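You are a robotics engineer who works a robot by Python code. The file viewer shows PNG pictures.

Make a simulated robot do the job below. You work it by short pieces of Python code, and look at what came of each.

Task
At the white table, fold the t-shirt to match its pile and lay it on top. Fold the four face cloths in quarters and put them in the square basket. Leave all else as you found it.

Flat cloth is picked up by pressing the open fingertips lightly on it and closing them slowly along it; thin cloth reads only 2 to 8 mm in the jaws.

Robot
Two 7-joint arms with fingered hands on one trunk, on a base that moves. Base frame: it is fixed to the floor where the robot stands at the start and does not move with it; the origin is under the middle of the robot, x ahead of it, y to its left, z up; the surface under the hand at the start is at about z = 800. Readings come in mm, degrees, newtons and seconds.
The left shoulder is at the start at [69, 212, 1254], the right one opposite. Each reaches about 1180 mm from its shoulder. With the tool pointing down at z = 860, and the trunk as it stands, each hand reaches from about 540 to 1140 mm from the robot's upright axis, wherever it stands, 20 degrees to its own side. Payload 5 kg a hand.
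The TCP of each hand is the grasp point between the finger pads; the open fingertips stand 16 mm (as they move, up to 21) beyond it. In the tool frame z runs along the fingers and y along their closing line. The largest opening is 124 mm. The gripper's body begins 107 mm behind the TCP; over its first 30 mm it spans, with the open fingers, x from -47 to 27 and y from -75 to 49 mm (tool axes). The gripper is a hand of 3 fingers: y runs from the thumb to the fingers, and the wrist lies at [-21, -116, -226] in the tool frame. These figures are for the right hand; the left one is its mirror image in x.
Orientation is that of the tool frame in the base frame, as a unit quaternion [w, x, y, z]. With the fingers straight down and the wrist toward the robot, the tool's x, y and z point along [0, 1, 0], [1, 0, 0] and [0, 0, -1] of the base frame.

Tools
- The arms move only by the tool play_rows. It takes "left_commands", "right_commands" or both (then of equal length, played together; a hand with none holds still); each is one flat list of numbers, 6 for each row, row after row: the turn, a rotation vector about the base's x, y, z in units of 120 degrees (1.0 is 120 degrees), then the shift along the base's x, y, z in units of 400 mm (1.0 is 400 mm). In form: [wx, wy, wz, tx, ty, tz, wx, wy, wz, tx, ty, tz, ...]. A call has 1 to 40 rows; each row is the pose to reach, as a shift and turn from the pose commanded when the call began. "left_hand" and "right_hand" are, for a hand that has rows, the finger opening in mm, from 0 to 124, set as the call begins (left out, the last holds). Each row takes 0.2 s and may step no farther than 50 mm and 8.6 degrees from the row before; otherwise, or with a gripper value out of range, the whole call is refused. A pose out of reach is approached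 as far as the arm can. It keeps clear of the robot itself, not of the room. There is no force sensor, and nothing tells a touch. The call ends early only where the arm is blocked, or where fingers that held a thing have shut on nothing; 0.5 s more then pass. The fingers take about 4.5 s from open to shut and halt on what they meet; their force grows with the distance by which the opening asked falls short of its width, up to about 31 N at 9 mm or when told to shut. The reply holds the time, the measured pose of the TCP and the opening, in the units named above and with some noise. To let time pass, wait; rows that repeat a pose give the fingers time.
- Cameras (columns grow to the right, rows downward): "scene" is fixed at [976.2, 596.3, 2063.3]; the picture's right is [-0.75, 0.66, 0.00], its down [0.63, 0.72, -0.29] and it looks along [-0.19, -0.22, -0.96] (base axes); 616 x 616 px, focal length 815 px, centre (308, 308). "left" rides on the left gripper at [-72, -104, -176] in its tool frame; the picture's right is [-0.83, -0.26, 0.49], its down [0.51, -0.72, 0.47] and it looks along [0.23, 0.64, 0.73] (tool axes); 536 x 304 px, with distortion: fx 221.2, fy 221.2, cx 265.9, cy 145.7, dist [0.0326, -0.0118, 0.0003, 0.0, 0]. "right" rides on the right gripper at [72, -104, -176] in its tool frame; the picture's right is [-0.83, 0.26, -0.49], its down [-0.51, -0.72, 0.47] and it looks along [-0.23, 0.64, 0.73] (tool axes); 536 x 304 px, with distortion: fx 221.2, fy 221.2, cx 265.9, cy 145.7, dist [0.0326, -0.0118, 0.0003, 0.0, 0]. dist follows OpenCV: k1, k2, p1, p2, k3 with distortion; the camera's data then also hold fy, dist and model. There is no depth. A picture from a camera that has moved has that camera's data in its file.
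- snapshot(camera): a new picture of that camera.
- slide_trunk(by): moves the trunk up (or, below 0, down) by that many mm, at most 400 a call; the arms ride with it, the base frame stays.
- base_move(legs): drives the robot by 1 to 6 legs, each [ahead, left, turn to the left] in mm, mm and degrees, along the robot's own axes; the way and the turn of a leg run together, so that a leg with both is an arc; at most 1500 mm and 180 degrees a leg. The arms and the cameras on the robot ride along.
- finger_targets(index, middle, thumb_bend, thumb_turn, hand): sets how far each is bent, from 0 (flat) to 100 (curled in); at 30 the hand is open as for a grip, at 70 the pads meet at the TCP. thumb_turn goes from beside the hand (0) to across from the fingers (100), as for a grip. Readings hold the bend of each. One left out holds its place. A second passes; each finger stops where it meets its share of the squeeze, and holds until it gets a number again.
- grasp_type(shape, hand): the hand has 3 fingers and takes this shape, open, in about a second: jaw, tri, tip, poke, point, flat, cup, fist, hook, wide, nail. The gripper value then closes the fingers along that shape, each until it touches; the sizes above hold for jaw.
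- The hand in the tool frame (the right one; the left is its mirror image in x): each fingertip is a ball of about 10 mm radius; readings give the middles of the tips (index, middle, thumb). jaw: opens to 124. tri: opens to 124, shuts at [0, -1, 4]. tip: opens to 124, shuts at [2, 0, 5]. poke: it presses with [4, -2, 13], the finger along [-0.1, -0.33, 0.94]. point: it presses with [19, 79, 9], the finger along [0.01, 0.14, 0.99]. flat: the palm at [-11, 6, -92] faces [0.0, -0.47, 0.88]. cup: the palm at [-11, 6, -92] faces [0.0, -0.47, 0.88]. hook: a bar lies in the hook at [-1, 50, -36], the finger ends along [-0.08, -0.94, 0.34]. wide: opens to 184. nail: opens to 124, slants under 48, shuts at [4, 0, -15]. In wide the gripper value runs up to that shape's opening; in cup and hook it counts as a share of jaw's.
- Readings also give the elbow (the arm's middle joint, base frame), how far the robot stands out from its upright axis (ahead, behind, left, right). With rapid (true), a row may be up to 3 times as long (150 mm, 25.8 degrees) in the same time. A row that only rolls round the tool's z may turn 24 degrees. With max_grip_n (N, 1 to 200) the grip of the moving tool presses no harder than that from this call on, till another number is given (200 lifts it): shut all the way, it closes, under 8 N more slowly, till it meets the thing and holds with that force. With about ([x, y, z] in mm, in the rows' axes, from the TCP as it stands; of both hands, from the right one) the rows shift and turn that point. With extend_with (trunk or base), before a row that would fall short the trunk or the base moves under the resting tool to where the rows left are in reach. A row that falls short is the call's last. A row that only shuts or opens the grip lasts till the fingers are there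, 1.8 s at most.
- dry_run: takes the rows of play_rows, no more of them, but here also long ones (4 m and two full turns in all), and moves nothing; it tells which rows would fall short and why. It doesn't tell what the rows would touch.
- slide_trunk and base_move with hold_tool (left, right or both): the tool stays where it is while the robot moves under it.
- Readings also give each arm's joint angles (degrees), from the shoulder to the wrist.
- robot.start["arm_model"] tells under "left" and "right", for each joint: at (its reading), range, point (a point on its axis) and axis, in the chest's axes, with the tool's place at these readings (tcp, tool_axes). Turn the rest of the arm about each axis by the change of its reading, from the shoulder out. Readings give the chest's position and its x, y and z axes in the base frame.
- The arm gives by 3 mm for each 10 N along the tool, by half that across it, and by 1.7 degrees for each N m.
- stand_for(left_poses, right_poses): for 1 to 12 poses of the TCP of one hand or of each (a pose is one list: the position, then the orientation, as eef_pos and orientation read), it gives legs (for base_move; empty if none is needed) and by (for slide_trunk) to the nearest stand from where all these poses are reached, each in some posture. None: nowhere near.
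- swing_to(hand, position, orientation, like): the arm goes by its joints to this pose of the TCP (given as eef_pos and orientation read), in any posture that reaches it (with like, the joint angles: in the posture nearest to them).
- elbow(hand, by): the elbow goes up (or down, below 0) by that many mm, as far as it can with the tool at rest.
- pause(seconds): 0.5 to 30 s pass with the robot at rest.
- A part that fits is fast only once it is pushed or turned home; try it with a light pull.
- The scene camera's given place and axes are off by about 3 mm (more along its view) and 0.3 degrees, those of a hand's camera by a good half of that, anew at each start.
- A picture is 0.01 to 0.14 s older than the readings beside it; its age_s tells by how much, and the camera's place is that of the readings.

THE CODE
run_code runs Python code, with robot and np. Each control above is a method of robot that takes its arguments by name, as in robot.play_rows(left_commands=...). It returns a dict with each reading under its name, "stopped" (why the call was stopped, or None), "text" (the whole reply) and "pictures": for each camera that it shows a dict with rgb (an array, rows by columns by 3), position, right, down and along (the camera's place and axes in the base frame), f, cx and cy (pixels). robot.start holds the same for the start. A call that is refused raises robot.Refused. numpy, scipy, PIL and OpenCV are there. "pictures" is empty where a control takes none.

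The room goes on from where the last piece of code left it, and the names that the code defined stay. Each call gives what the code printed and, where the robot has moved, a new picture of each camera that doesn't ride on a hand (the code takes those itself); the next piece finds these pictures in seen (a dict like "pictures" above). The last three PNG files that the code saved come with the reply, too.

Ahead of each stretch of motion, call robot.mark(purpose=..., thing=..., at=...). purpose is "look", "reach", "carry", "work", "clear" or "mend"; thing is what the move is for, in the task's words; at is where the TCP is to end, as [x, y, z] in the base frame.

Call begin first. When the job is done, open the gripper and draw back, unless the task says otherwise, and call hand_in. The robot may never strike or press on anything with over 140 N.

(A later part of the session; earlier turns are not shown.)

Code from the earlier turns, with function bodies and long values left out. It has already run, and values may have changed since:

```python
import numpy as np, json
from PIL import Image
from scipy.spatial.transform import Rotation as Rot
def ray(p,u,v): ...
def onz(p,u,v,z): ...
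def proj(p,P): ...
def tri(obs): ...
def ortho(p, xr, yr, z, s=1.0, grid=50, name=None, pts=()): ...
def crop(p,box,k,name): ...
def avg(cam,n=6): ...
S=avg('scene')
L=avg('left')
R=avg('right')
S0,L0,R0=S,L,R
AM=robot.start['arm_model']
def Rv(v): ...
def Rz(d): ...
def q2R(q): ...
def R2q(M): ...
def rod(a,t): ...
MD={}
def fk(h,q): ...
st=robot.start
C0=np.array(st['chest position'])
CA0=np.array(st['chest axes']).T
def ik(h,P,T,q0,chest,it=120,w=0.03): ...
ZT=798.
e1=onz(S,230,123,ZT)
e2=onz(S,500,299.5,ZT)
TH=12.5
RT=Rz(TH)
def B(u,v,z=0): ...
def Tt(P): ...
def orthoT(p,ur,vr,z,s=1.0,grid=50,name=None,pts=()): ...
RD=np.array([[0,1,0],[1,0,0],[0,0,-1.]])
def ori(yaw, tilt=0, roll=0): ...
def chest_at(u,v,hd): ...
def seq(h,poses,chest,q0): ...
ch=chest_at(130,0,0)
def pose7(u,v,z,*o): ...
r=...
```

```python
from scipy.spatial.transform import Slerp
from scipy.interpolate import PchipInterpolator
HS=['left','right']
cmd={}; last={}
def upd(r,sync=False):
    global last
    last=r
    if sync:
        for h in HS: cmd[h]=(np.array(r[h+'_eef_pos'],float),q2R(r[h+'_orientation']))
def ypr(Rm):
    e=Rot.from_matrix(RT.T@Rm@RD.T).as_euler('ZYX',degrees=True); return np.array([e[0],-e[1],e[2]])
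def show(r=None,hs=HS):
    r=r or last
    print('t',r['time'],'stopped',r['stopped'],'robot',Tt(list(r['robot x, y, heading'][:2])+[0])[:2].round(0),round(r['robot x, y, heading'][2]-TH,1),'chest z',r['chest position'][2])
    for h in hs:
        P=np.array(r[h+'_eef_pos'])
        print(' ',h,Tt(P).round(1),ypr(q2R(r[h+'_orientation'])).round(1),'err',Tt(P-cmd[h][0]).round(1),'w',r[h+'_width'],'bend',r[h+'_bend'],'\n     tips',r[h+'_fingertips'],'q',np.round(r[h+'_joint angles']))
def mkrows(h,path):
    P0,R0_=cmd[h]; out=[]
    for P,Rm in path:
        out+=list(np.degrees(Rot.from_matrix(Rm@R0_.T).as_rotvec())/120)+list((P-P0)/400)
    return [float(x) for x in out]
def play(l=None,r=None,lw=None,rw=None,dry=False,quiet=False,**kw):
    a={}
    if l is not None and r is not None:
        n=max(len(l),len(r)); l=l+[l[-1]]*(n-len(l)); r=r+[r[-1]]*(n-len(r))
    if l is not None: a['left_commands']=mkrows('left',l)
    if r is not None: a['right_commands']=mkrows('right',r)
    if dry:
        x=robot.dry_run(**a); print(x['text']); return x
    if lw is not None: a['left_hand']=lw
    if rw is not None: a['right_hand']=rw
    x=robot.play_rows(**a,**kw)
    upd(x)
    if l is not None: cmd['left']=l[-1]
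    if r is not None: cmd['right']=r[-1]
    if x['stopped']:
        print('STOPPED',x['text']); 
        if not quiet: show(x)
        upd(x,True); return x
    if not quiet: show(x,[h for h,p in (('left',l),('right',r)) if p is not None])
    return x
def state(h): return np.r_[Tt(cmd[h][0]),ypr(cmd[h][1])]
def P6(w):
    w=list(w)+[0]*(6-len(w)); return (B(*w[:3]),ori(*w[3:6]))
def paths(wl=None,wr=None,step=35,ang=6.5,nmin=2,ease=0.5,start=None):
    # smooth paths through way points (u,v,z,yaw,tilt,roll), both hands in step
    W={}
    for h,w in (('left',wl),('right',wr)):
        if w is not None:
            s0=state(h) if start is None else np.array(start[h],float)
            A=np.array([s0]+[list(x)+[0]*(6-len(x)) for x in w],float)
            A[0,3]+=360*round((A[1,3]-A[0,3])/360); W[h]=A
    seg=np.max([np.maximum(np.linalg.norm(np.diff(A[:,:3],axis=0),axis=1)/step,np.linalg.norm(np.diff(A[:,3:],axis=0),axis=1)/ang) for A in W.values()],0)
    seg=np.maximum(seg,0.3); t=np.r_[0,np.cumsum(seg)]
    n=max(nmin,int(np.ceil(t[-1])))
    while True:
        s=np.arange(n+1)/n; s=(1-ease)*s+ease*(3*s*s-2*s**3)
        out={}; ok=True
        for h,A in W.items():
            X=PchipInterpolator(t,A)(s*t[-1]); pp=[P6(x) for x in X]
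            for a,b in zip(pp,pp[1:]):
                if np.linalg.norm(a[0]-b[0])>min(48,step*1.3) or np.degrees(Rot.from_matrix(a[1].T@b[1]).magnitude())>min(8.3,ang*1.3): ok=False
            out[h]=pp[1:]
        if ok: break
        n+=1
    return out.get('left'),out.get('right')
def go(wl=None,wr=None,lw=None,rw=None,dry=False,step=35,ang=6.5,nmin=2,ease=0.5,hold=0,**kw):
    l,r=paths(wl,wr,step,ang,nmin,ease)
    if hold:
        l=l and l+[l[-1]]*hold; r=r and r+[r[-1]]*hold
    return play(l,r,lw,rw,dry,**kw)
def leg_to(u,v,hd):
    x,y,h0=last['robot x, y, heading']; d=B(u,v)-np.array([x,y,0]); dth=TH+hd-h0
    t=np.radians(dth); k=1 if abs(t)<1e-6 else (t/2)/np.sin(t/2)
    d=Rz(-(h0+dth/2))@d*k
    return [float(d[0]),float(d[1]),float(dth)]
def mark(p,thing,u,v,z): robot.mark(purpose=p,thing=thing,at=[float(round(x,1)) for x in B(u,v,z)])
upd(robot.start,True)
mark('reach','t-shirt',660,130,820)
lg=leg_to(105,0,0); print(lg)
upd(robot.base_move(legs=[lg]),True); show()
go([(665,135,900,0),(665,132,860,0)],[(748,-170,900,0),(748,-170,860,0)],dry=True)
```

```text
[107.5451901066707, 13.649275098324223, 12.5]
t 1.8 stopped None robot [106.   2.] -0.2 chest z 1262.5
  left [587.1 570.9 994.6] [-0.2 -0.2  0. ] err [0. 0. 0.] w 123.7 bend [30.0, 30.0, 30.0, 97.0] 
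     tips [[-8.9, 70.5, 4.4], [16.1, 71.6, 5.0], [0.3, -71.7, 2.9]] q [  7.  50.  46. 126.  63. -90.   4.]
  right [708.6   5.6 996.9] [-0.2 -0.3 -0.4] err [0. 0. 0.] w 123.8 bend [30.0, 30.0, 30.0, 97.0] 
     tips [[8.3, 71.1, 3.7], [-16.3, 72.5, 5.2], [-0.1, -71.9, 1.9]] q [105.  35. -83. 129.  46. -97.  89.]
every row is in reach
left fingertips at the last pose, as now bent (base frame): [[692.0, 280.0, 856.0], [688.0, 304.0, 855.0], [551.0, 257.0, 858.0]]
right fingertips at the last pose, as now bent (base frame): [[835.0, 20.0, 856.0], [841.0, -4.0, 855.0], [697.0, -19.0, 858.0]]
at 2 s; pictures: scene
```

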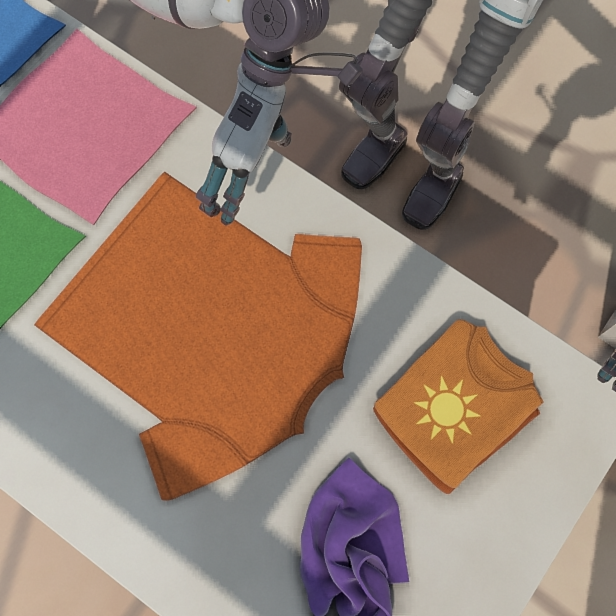

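```python
mark('reach','t-shirt',666,136,820)
x=go([(655,190,905,-10),(666,135.6,845,-13.6)],[(745,-145,905,35),(751,-166,845,45)],lw=40,rw=40,step=32,hold=1)
def snaps(k=2,cams=('left','right'),n=3):
    global L,R
    out={}
    for c in cams:
        p=avg(c,n); out[c]=p
        if c=='left': L=p
        if c=='right': R=p
        Image.fromarray(p['rgb']).resize((p['rgb'].shape[1]*k,p['rgb'].shape[0]*k),Image.BICUBIC).save(c+'.png')
    return out
snaps();
for p,q in ((L,[(627,145),(683,54),(721,71),(722.5,-194)]),(R,[(722.5,-194),(1056.5,-194),(721,71),(683,54),(627,145)])):
    print([ (proj(p,B(*a,799))*2).round(0) for a in q])
```

```text
STOPPED time: 3.8
left_eef_pos: [476.0, 617.5, 990.9]
left_orientation: [-0.005, 0.63, 0.777, -0.003]
left_width: 43.1
left_shape: jaw
left_bend: [59.0, 57.0, 55.0, 100.0]
left_fingertips: [[-8.0, 27.9, 4.0], [15.1, 30.2, 3.6], [0.0, -31.2, 3.7]]
left_joint angles: [12.1, 48.4, 37.4, 132.6, 58.1, -92.8, 11.6]
left_elbow: [4.2, 601.0, 954.1]
right_eef_pos: [703.4, 132.2, 993.9]
right_orientation: [0.002, 0.6, 0.8, -0.004]
right_width: 42.1
right_shape: jaw
right_bend: [59.0, 57.0, 56.0, 100.0]
right_fingertips: [[8.7, 27.7, 3.8], [-14.7, 30.2, 4.8], [-0.2, -30.1, 2.9]]
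right_joint angles: [103.9, 39.6, -81.9, 130.0, 46.3, -92.7, 82.3]
right_elbow: [653.0, -355.0, 1177.0]
left joints allow a turn about the tool's z of: [150.0, -80.0]
right joints allow a turn about the tool's z of: [90.0, -250.0]
trunk travel left (down, up): [-447.0, 116.0]
robot x, y, heading: [103.5, 24.5, 12.3]
stands out: [680.0, 260.0, 670.0, 570.0]
chest position: [155.9, 35.8, 1262.4]
chest axes: [[0.878, 0.1937, -0.4377], [-0.2151, 0.9766, 0.0007], [0.4276, 0.0935, 0.8991]]
stopped in row 4 (left hand): the arm was blocked; the commanded pose is now the measured one
t 3.8 stopped stopped in row 4 (left hand): the arm was blocked; the commanded pose is now the measured one robot [106.   2.] -0.2 chest z 1262.4
  left [598.4 499.8 990.9] [-0.6 -0.6  0.2] err [-67.6 364.2 145.9] w 43.1 bend [59.0, 57.0, 55.0, 100.0] 
     tips [[-8.0, 27.9, 4.0], [15.1, 30.2, 3.6], [0.0, -31.2, 3.7]] q [ 12.  48.  37. 133.  58. -93.  12.]
  right [715.3 -23.2 993.9] [ 3.8 -0.2 -0.5] err [-35.7 142.8 148.9] w 42.1 bend [59.0, 57.0, 56.0, 100.0] 
     tips [[8.7, 27.7, 3.8], [-14.7, 30.2, 4.8], [-0.2, -30.1, 2.9]] q [104.  40. -82. 130.  46. -93.  82.]
[array([1117.,  183.]), array([1171.,   62.]), array([1089.,   54.]), array([1537., -207.])]
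[array([581., 546.]), array([640., 288.]), array([309., 393.]), array([296., 450.]), array([ 90., 463.])]
at 4 s; pictures: scene, left.png, right.png
```

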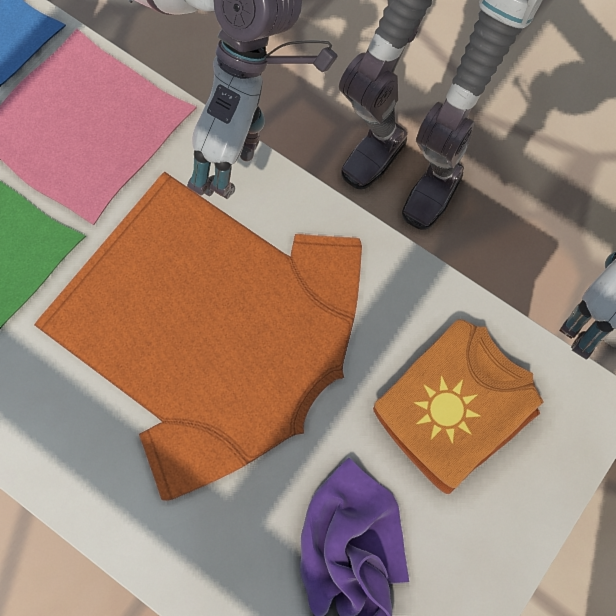

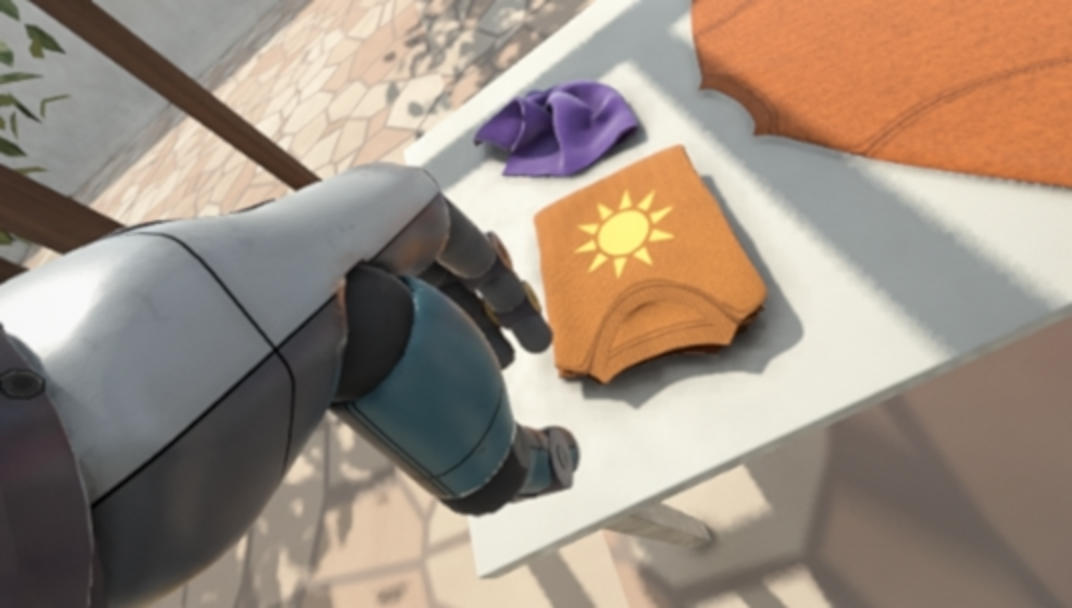

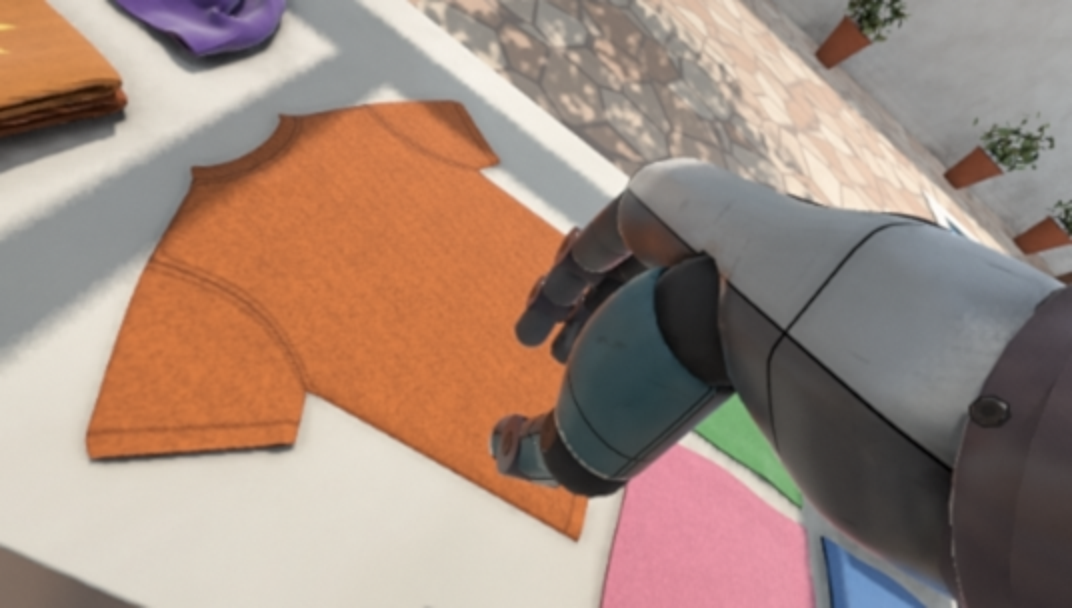

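```python
l,r=paths([(655,190,905,-10),(666,135.6,845,-13.6)],[(745,-145,905,35),(751,-166,845,45)],step=32,start={'left':[587.1,570.9,994.6,-0.2,-0.2,0],'right':[708.6,5.6,996.9,-.2,-.3,-.4]})
for a,b in zip(l[:7],r): print(Tt(a[0]).round(1),ypr(a[1]).round(1),Tt(b[0]).round(1),ypr(b[1]).round(1))
def chest(): return (np.array(last['chest position']),np.array(last['chest axes']).T)
def arm_pts(h,q=None):
    C,CA=chest(); p,T,pts,_=fk(h,last[h+'_joint angles'] if q is None else q); return C+pts@CA.T
print([Tt(p).round(0) for p in arm_pts('left')])
S=avg('scene')
print(proj(S,arm_pts('left')).round(0))
x=go([(655,190,905,-10),(666,135.6,845,-13.6)],[(745,-145,905,35),(751,-166,845,45)],step=32,dry=True)
print({k:v for k,v in x.items() if k not in('text','pictures')})
crop(R,(0,0,140,110),8,'a.png')
```

```text
[590.9 548.3 994.3] [-0.4 -0.2  0. ] [710.6  -3.4 996.6] [ 1.  -0.3 -0.4]
[595.7 519.9 993.3] [-0.7 -0.2  0. ] [713.2 -14.8 995.5] [ 2.6 -0.2 -0.3]
[601.3 487.1 990.9] [-1.1 -0.1 -0. ] [716.1 -27.9 993.1] [ 4.7 -0.2 -0.3]
[607.4 451.3 987. ] [-1.7 -0.1  0. ] [719.4 -42.1 989. ] [ 7.2 -0.2 -0.2]
[613.9 413.9 981.2] [-2.5 -0.1  0. ] [722.9 -56.9 983. ] [10.2 -0.1 -0.2]
[620.6 376.  973.5] [-3.4 -0.1 -0. ] [726.5 -71.9 975.1] [13.5 -0.1 -0.1]
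[627.3 338.7 963.9] [-4.4 -0.   0. ] [730.  -86.7 965.3] [17.1 -0.1 -0.1]
[array([ 178.,  129., 1254.]), array([ 178.,  213., 1254.]), array([ 156.,  320., 1161.]), array([134., 585., 955.]), array([ 258.,  585., 1031.]), array([ 485.,  522., 1218.]), array([ 518.,  522., 1174.])]
[[ 575. -171.]
 [ 633. -140.]
 [ 686.  -57.]
 [ 786.  115.]
 [ 777.  151.]
 [ 726.  189.]
 [ 694.  226.]]
every row is in reach
left fingertips at the last pose, as now bent (base frame): [[649.0, 269.0, 841.0], [651.0, 293.0, 841.0], [590.0, 278.0, 841.0]]
right fingertips at the last pose, as now bent (base frame): [[777.0, 30.0, 841.0], [798.0, 19.0, 840.0], [753.0, -24.0, 842.0]]
{'stopped': None, 'every row is in reach': '', 'left fingertips at the last pose, as now bent (base frame)': [[649.0, 269.0, 841.0], [651.0, 293.0, 841.0], [590.0, 278.0, 841.0]], 'right fingertips at the last pose, as now bent (base frame)': [[777.0, 30.0, 841.0], [798.0, 19.0, 840.0], [753.0, -24.0, 842.0]]}
at 4 s; pictures: scene, a.png
```

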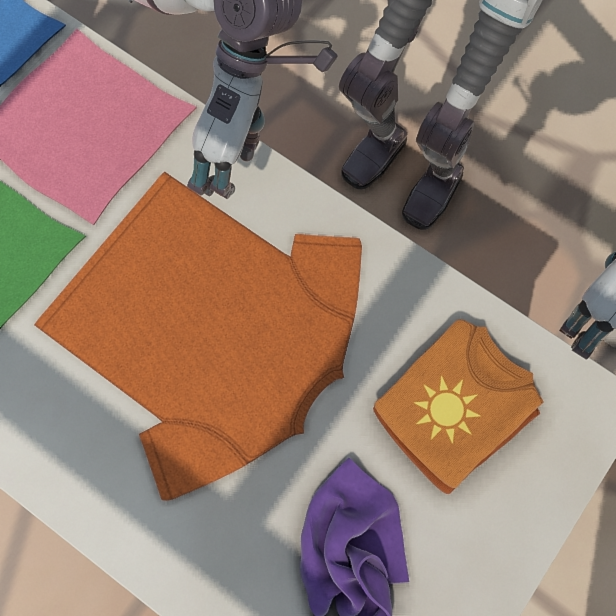

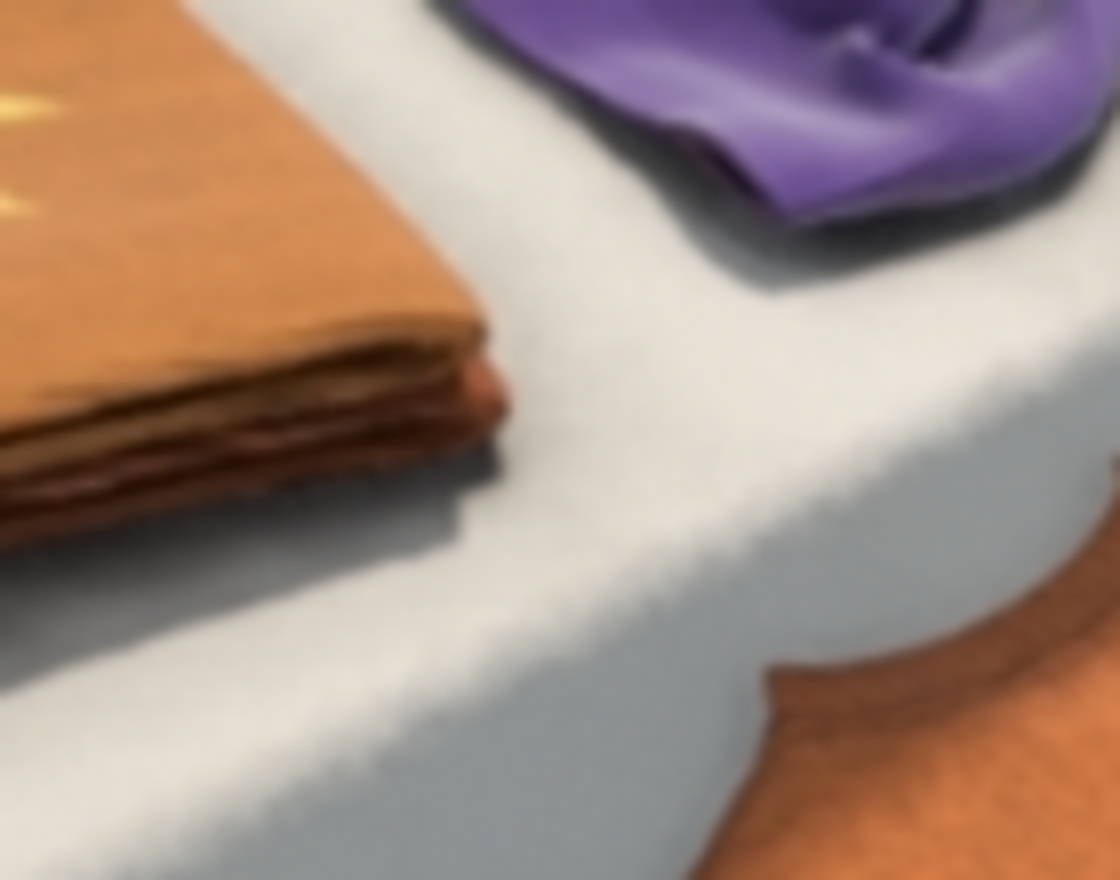

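```python
orthoT(S,(-900,700),(-700,1000),0,s=0.7,grid=100,name='a.png')
orthoT(L,(0,3000),(-500,3000),0,s=0.35,grid=500,name='b.png')
print(Tt(onz(S,458,318,828)),Tt(onz(S,459,312,798)))
```

```text
[656.20545693 353.5029996  828.        ] [636.42634418 348.88375271 798.        ]
at 4 s; pictures: a.png, b.png
```

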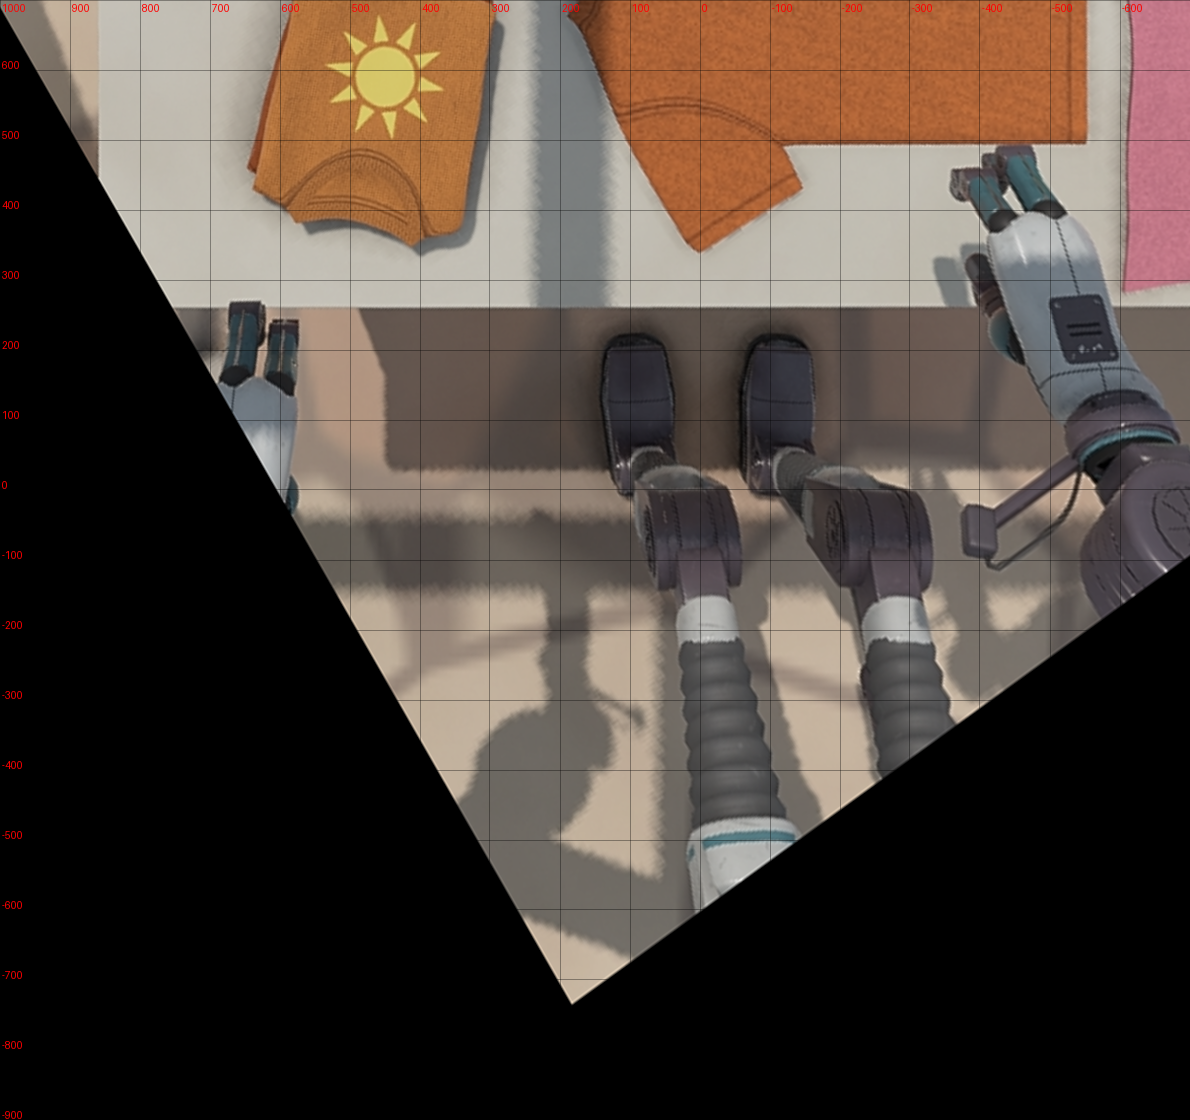

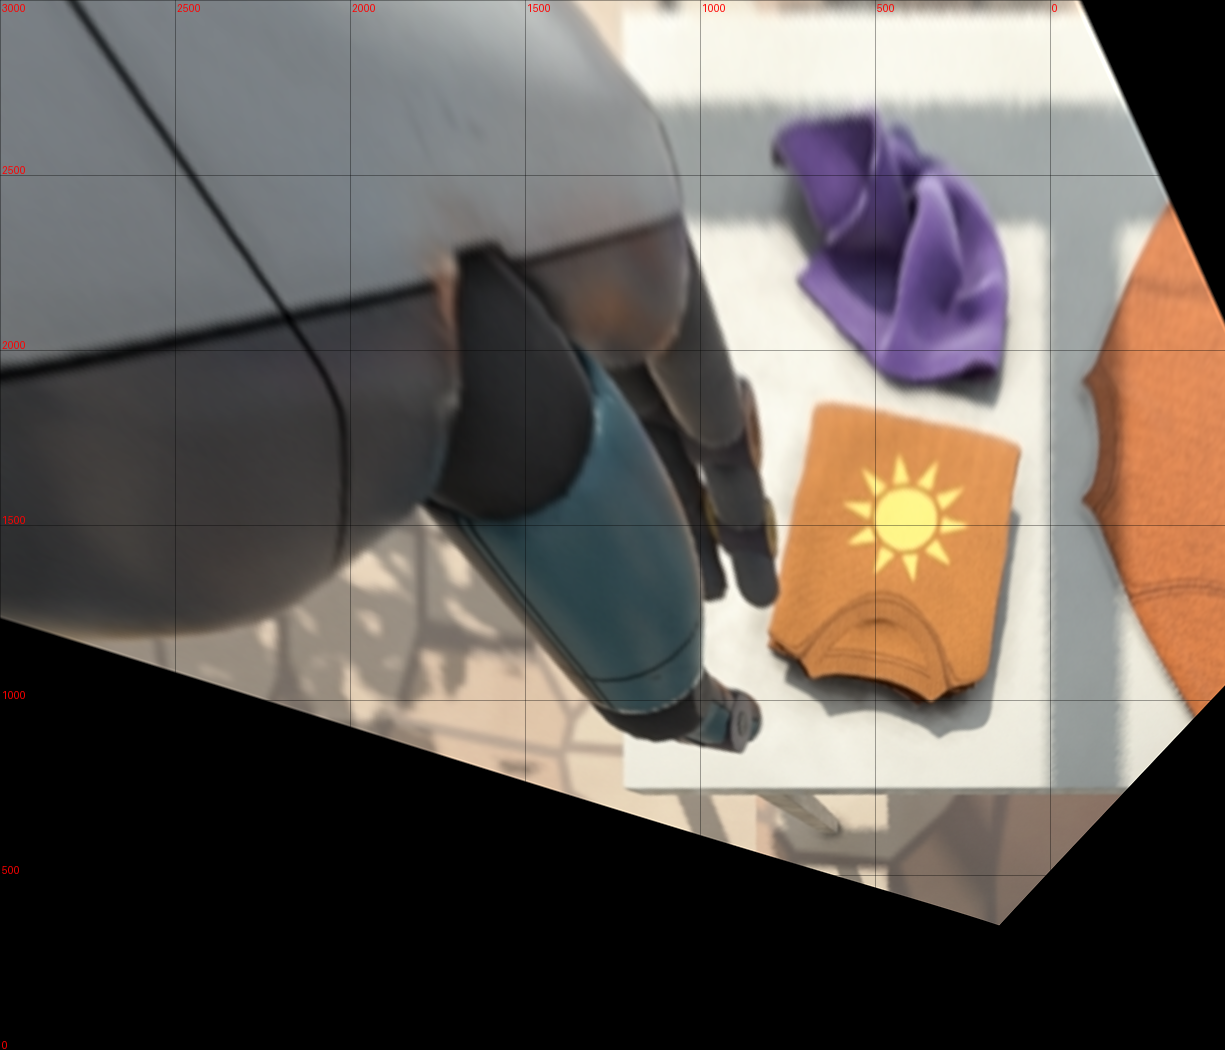

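```python
wl=[(670,420,955,-3),(695,260,890,-8),(675,150,846,-13),(666,135.6,835,-13.6)]
wr=[(728,-70,965,14),(742,-125,905,30),(750,-162,850,43),(751,-166,835,45)]
l,r=paths(wl,wr,step=28)
q=last['left_joint angles']
for P,Rm in l[::2]:
    q,ep,er,pts=ik('left',P,Rm,q,chest(),it=20,w=0.02); print(q.round(0),end=';')
mark('reach','t-shirt',666,136,815)
x=go(wl,wr,step=28)
snaps();
for p,q in ((L,[(627,145),(683,54),(721,71),(722.5,-194)]),(R,[(722.5,-194),(1056.5,-194),(721,71),(683,54),(627,145)])):
    print([ (proj(p,B(*a,799))*2).round(0) for a in q])
```

```text
[ 12.  51.  34. 132.  58. -90.  14.];[ 16.  54.  25. 131.  55. -86.  19.];[ 21.  57.  14. 131.  52. -82.  24.];[ 28.  57.   1. 132.  47. -81.  30.];[ 35.  54. -12. 132.  40. -82.  34.];[ 40.  49. -21. 133.  34. -84.  36.];[ 42.  45. -28. 133.  29. -85.  37.];[ 42.  42. -33. 134.  25. -86.  38.];t 7.6 stopped None robot [106.   2.] -0.2 chest z 1263.0
  left [665.6 136.7 834.8] [-13.6   0.2  -0.2] err [-0.4  1.1 -0.2] w 38.6 bend [57.0, 57.0, 58.0, 100.0] 
     tips [[-7.6, 29.5, 4.6], [15.9, 30.2, 5.4], [-0.1, -31.0, 3.7]] q [ 35.  33. -25. 134.  20. -89.  29.]
  right [ 751.1 -164.5  835.2] [44.7  0.1 -0.2] err [0.1 1.5 0.2] w 38.2 bend [57.0, 57.0, 58.0, 100.0] 
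     tips [[7.7, 29.4, 5.2], [-14.7, 30.2, 4.8], [0.3, -29.9, 4.1]] q [ 95.  60. -90. 117.  60. -43.  20.]
[array([588., 479.]), array([658., 286.]), array([597., 269.]), array([955., -46.])]
[array([477., 482.]), array([776., 334.]), array([323.,  77.]), array([261.,  89.]), array([106., -47.])]
at 8 s; pictures: scene, left.png, right.png
```

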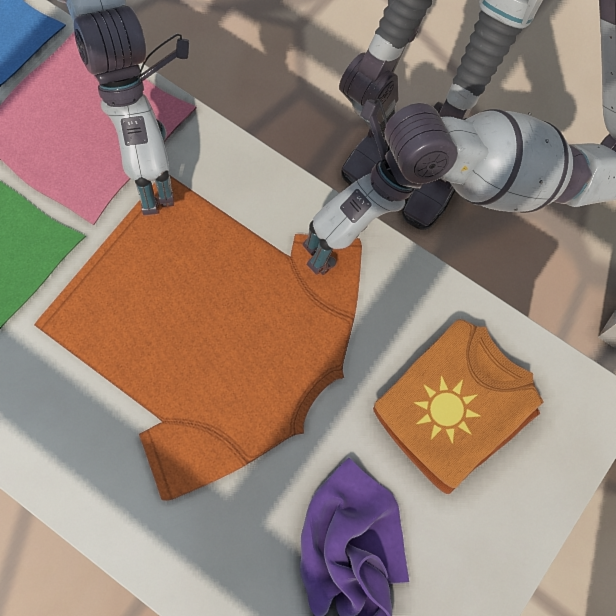

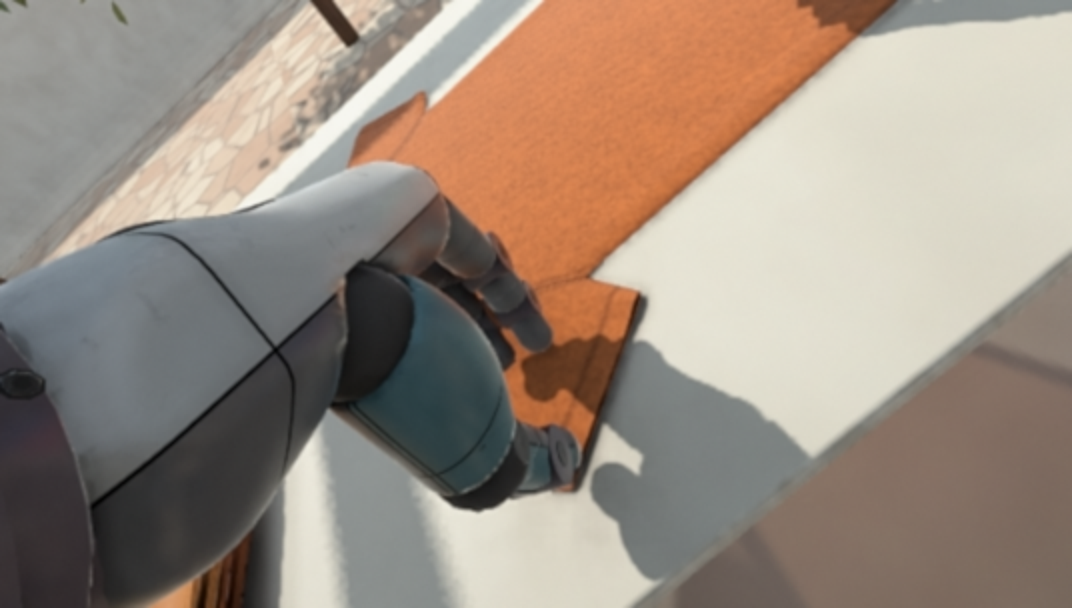

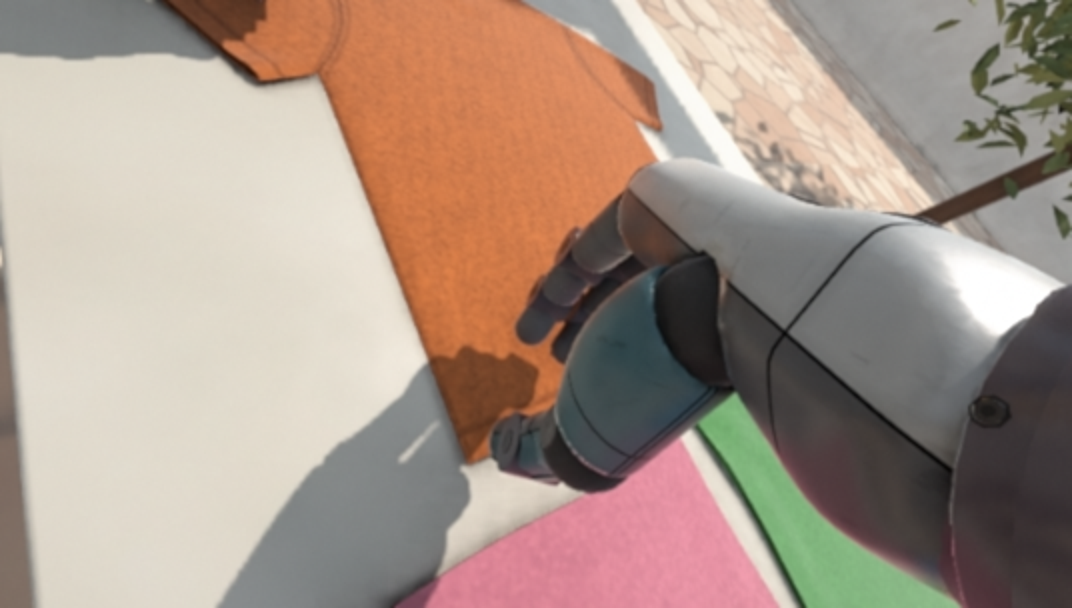

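```python
hist=[]
L1,R1=L,R
def T3(p,u,v,z=800,k=2): return Tt(onz(p,(u-(k-1)/2)/k,(v-(k-1)/2)/k,z)).round(1)
def tr(obs):
    X,e=tri([(p,(u-.5)/2,(v-.5)/2) for p,u,v in obs]); return Tt(X).round(1),e
print('hem corner',tr([(R0,500,334),(R1,468,463)]),T3(R1,468,463),T3(R0,500,334))
print('armpit R',tr([(R0,212,241),(R1,319,74)]),T3(R1,319,74))
print('armpit L',tr([(L0,887,85),(L1,590,277)]),T3(L1,590,277))
print('sleeve corner L',tr([(L0,944,82),(L1,640,291)]),T3(L1,640,291))
print('sleeve tip L',tr([(L0,928,186),(L1,576,489)]),T3(L1,576,489))
crop(L1,(230,120,350,270),7,'a.png'); crop(R1,(190,140,310,270),7,'b.png')
def tips(h,r=None):
    r=r or last
    return np.array(r[h+'_eef_pos'])+np.array(r[h+'_fingertips'])@q2R(r[h+'_orientation']).T
for h,p in (('left',L1),('right',R1)): print([Tt(t).round(1) for t in tips(h)],(proj(p,tips(h))*2).round(0))
```

```text
hem corner (array([ 717.5, -183.9,  809. ]), [0.6, 0.6]) [ 721.1 -184.   800. ] [ 723.6 -187.6  800. ]
armpit R (array([718.2,  70.8, 801.7]), [0.4, 0.4]) [718.6  72.6 800. ]
armpit L (array([715.3,  77.8, 805.6]), [0.0, 0.0]) [719.9  77.4 800. ]
sleeve corner L (array([679.7,  64.4, 810.6]), [1.3, 1.3]) [688.4  62.8 800. ]
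sleeve tip L (array([622.8, 150.5, 805.5]), [1.9, 1.9]) [627.  152.4 800. ]
[array([692.4, 122.3, 830.3]), array([698.7, 145. , 829.4]), array([635.4, 143.9, 831. ])] [[530. 333.]
 [495. 354.]
 [551. 448.]]
[array([ 766.6, -138.3,  830. ]), array([ 782.9, -153.7,  830.5]), array([ 729.7, -185.3,  831.1])] [[532. 333.]
 [567. 352.]
 [513. 444.]]
at 8 s; pictures: a.png, b.png
```

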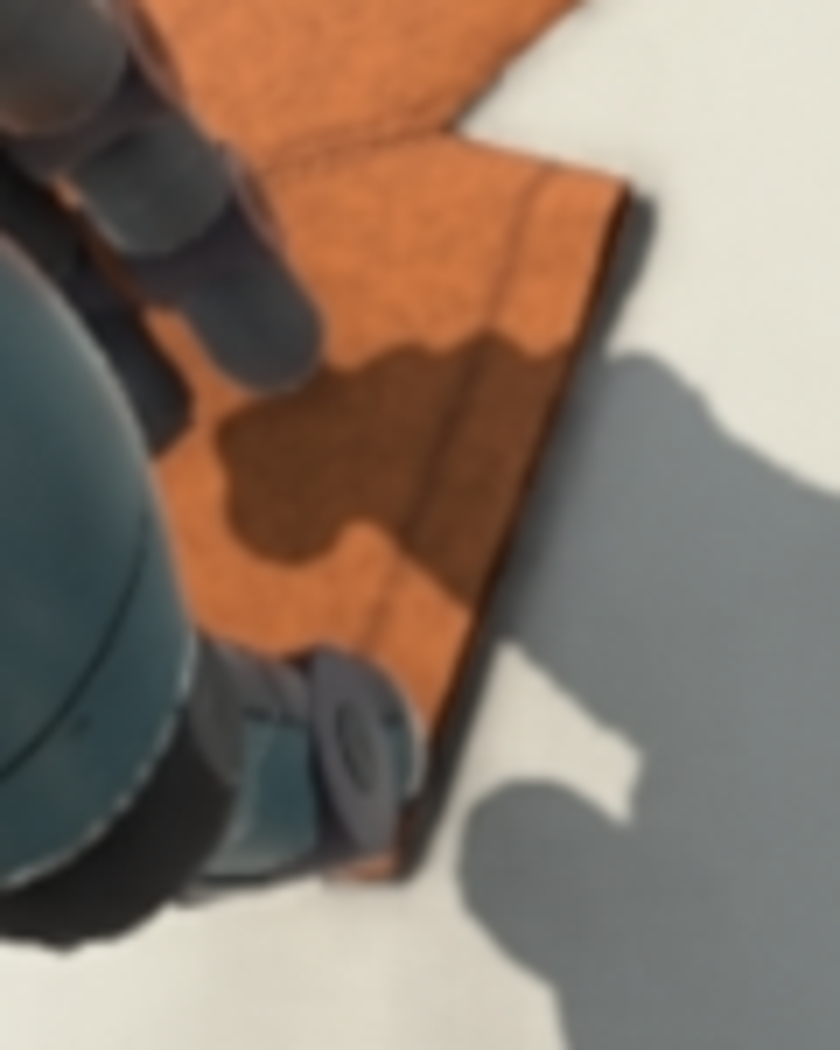

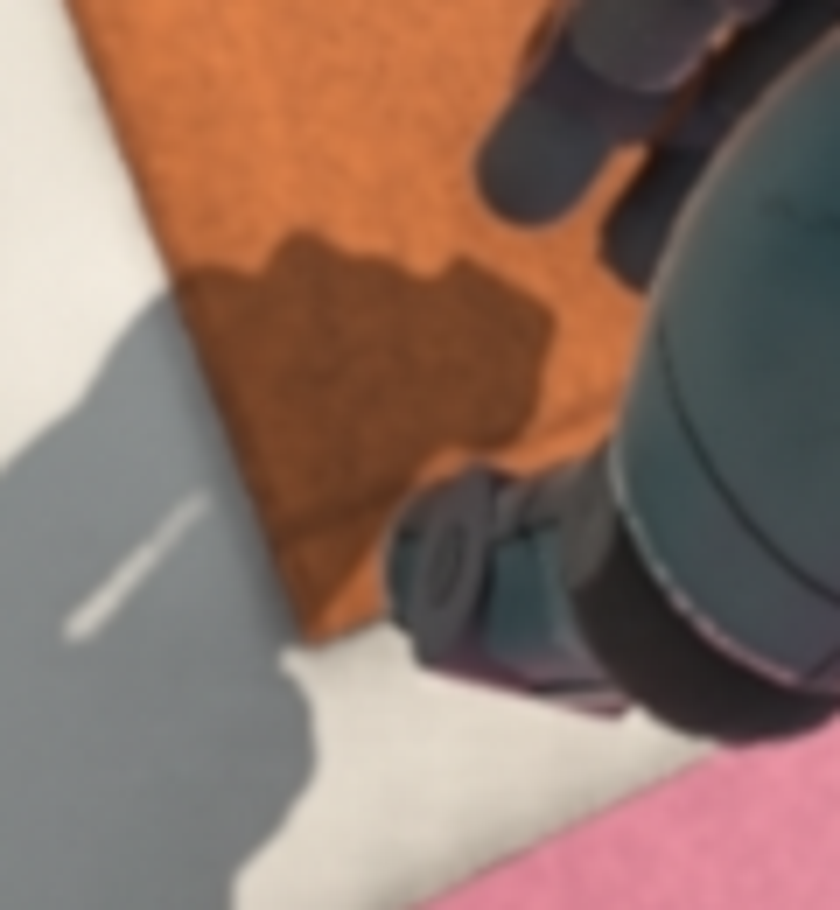

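```python
x=go([(665,142,822,-13.6),(665,142,814,-13.6)],[(748.5,-157,822,45),(748.5,-157,814,45)],step=6)
def zt(h): return [round(float(t[2]),1) for t in tips(h)]
print(zt('left'),zt('right'))
```

```text
t 9.1 stopped None robot [106.   2.] -0.2 chest z 1263.3
  left [665.1 142.5 819.2] [-13.6   0.1  -0.2] err [0.1 0.5 5.2] w 39.6 bend [57.0, 57.0, 57.0, 100.0] 
     tips [[-7.6, 29.5, 4.6], [15.9, 30.2, 5.4], [-0.1, -31.0, 3.7]] q [ 34.  33. -25. 133.  20. -87.  28.]
  right [ 748.2 -155.4  814.5] [44.7  0.1 -0.2] err [-0.3  1.6  0.5] w 38.1 bend [57.0, 57.0, 58.0, 100.0] 
     tips [[7.7, 29.4, 5.2], [-14.7, 30.2, 4.8], [0.3, -29.9, 4.1]] q [ 93.  59. -90. 116.  57. -42.  21.]
[814.7, 813.8, 815.5] [809.3, 809.8, 810.4]
at 9 s; pictures: scene
```

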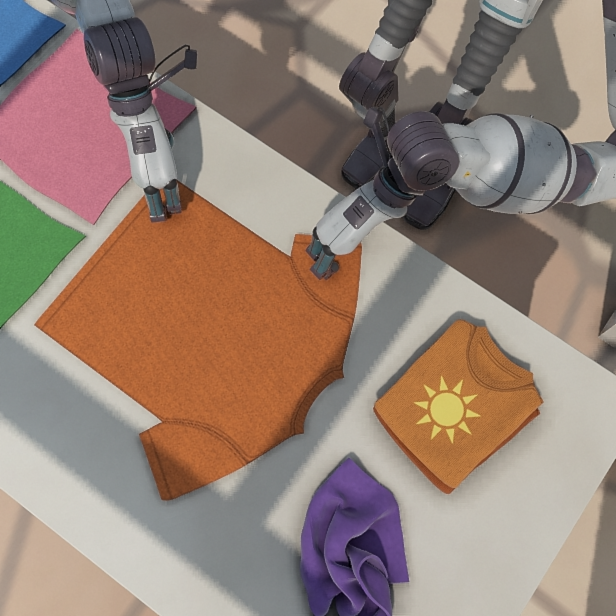

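```python
x=go([(665,142,817,-13.6)],[(748.5,-157,811.5,45)],step=6,nmin=1)
print(zt('left'),zt('right'))
snaps();
```

```text
t 9.9 stopped None robot [106.   2.] -0.2 chest z 1263.2
  left [664.8 142.6 819.6] [-13.6   0.2  -0.2] err [-0.2  0.6  2.6] w 39.4 bend [57.0, 57.0, 57.0, 100.0] 
     tips [[-9.0, 29.9, 5.4], [15.9, 30.2, 5.4], [-0.1, -31.0, 3.7]] q [ 34.  33. -25. 133.  20. -87.  28.]
  right [ 748.1 -155.9  814. ] [44.7  0.1 -0.2] err [-0.4  1.1  2.5] w 40.2 bend [57.0, 57.0, 58.0, 100.0] 
     tips [[7.7, 29.4, 5.2], [-14.7, 30.2, 4.8], [0.3, -29.9, 4.1]] q [ 93.  59. -90. 116.  57. -42.  21.]
[814.3, 814.2, 815.8] [808.8, 809.3, 809.9]
at 10 s; pictures: scene, left.png, right.png
```

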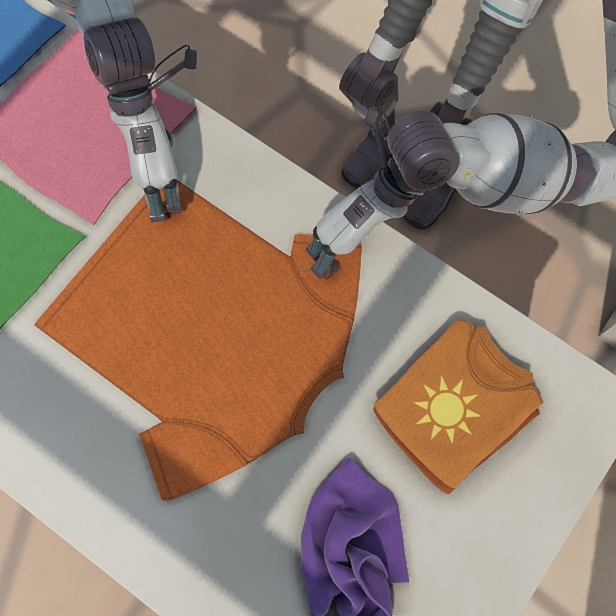

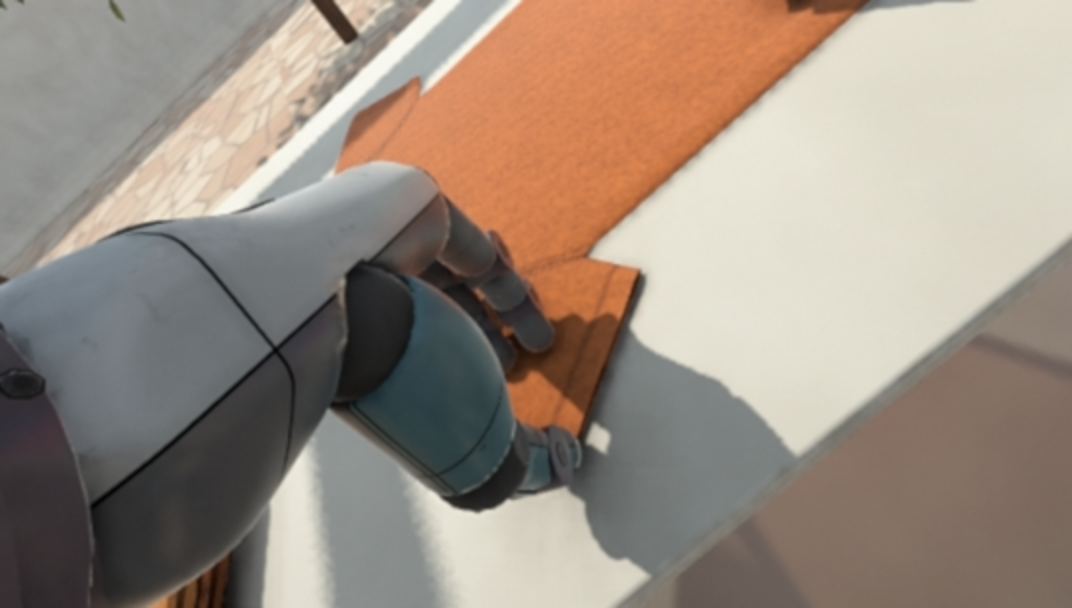

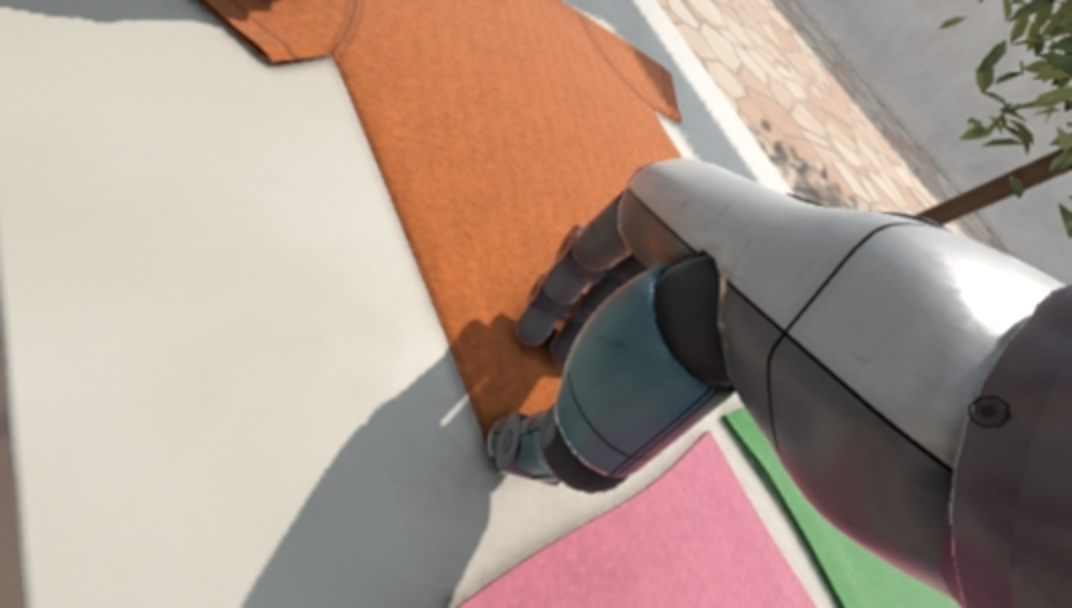

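```python
def pinch_path(h,shift,n=6,hold=3,dz=0):
    s=state(h); d=np.array([np.cos(np.radians(s[3])),np.sin(np.radians(s[3])),0])
    out=[]
    for i in range(1,n+1):
        w=s.copy(); w[:3]+=d*shift*i/n; w[2]+=dz*i/n; out.append(P6(w))
    return out+[out[-1]]*hold
mark('work','t-shirt',682,138,817)
x=play(pinch_path('left',16),pinch_path('right',16),lw=0,rw=0)
snaps();
def zoomS(box,k=4,name='s.png'):
    global S
    S=avg('scene',3); crop(S,box,k,name)
zoomS((100,130,400,330))
```

```text
t 12.2 stopped None robot [106.   2.] -0.2 chest z 1261.6
  left [679.6 138.8 820. ] [-13.6   0.2  -0.2] err [-1.   0.6  3. ] w 0.0 bend [69.0, 72.0, 70.0, 100.0] 
     tips [[-9.2, 4.7, 4.5], [18.8, 1.4, 5.5], [0.6, -11.6, 4.0]] q [ 36.  32. -25. 131.  20. -87.  28.]
  right [ 758.9 -144.2  813.4] [44.7  0.1 -0.2] err [-0.9  1.5  1.9] w 0.0 bend [70.0, 72.0, 70.0, 100.0] 
     tips [[9.0, 3.3, 3.9], [-15.0, 0.2, 3.0], [-2.0, -5.5, 2.0]] q [ 95.  57. -91. 115.  57. -42.  22.]
at 12 s; pictures: scene, left.png, right.png, s.png
```

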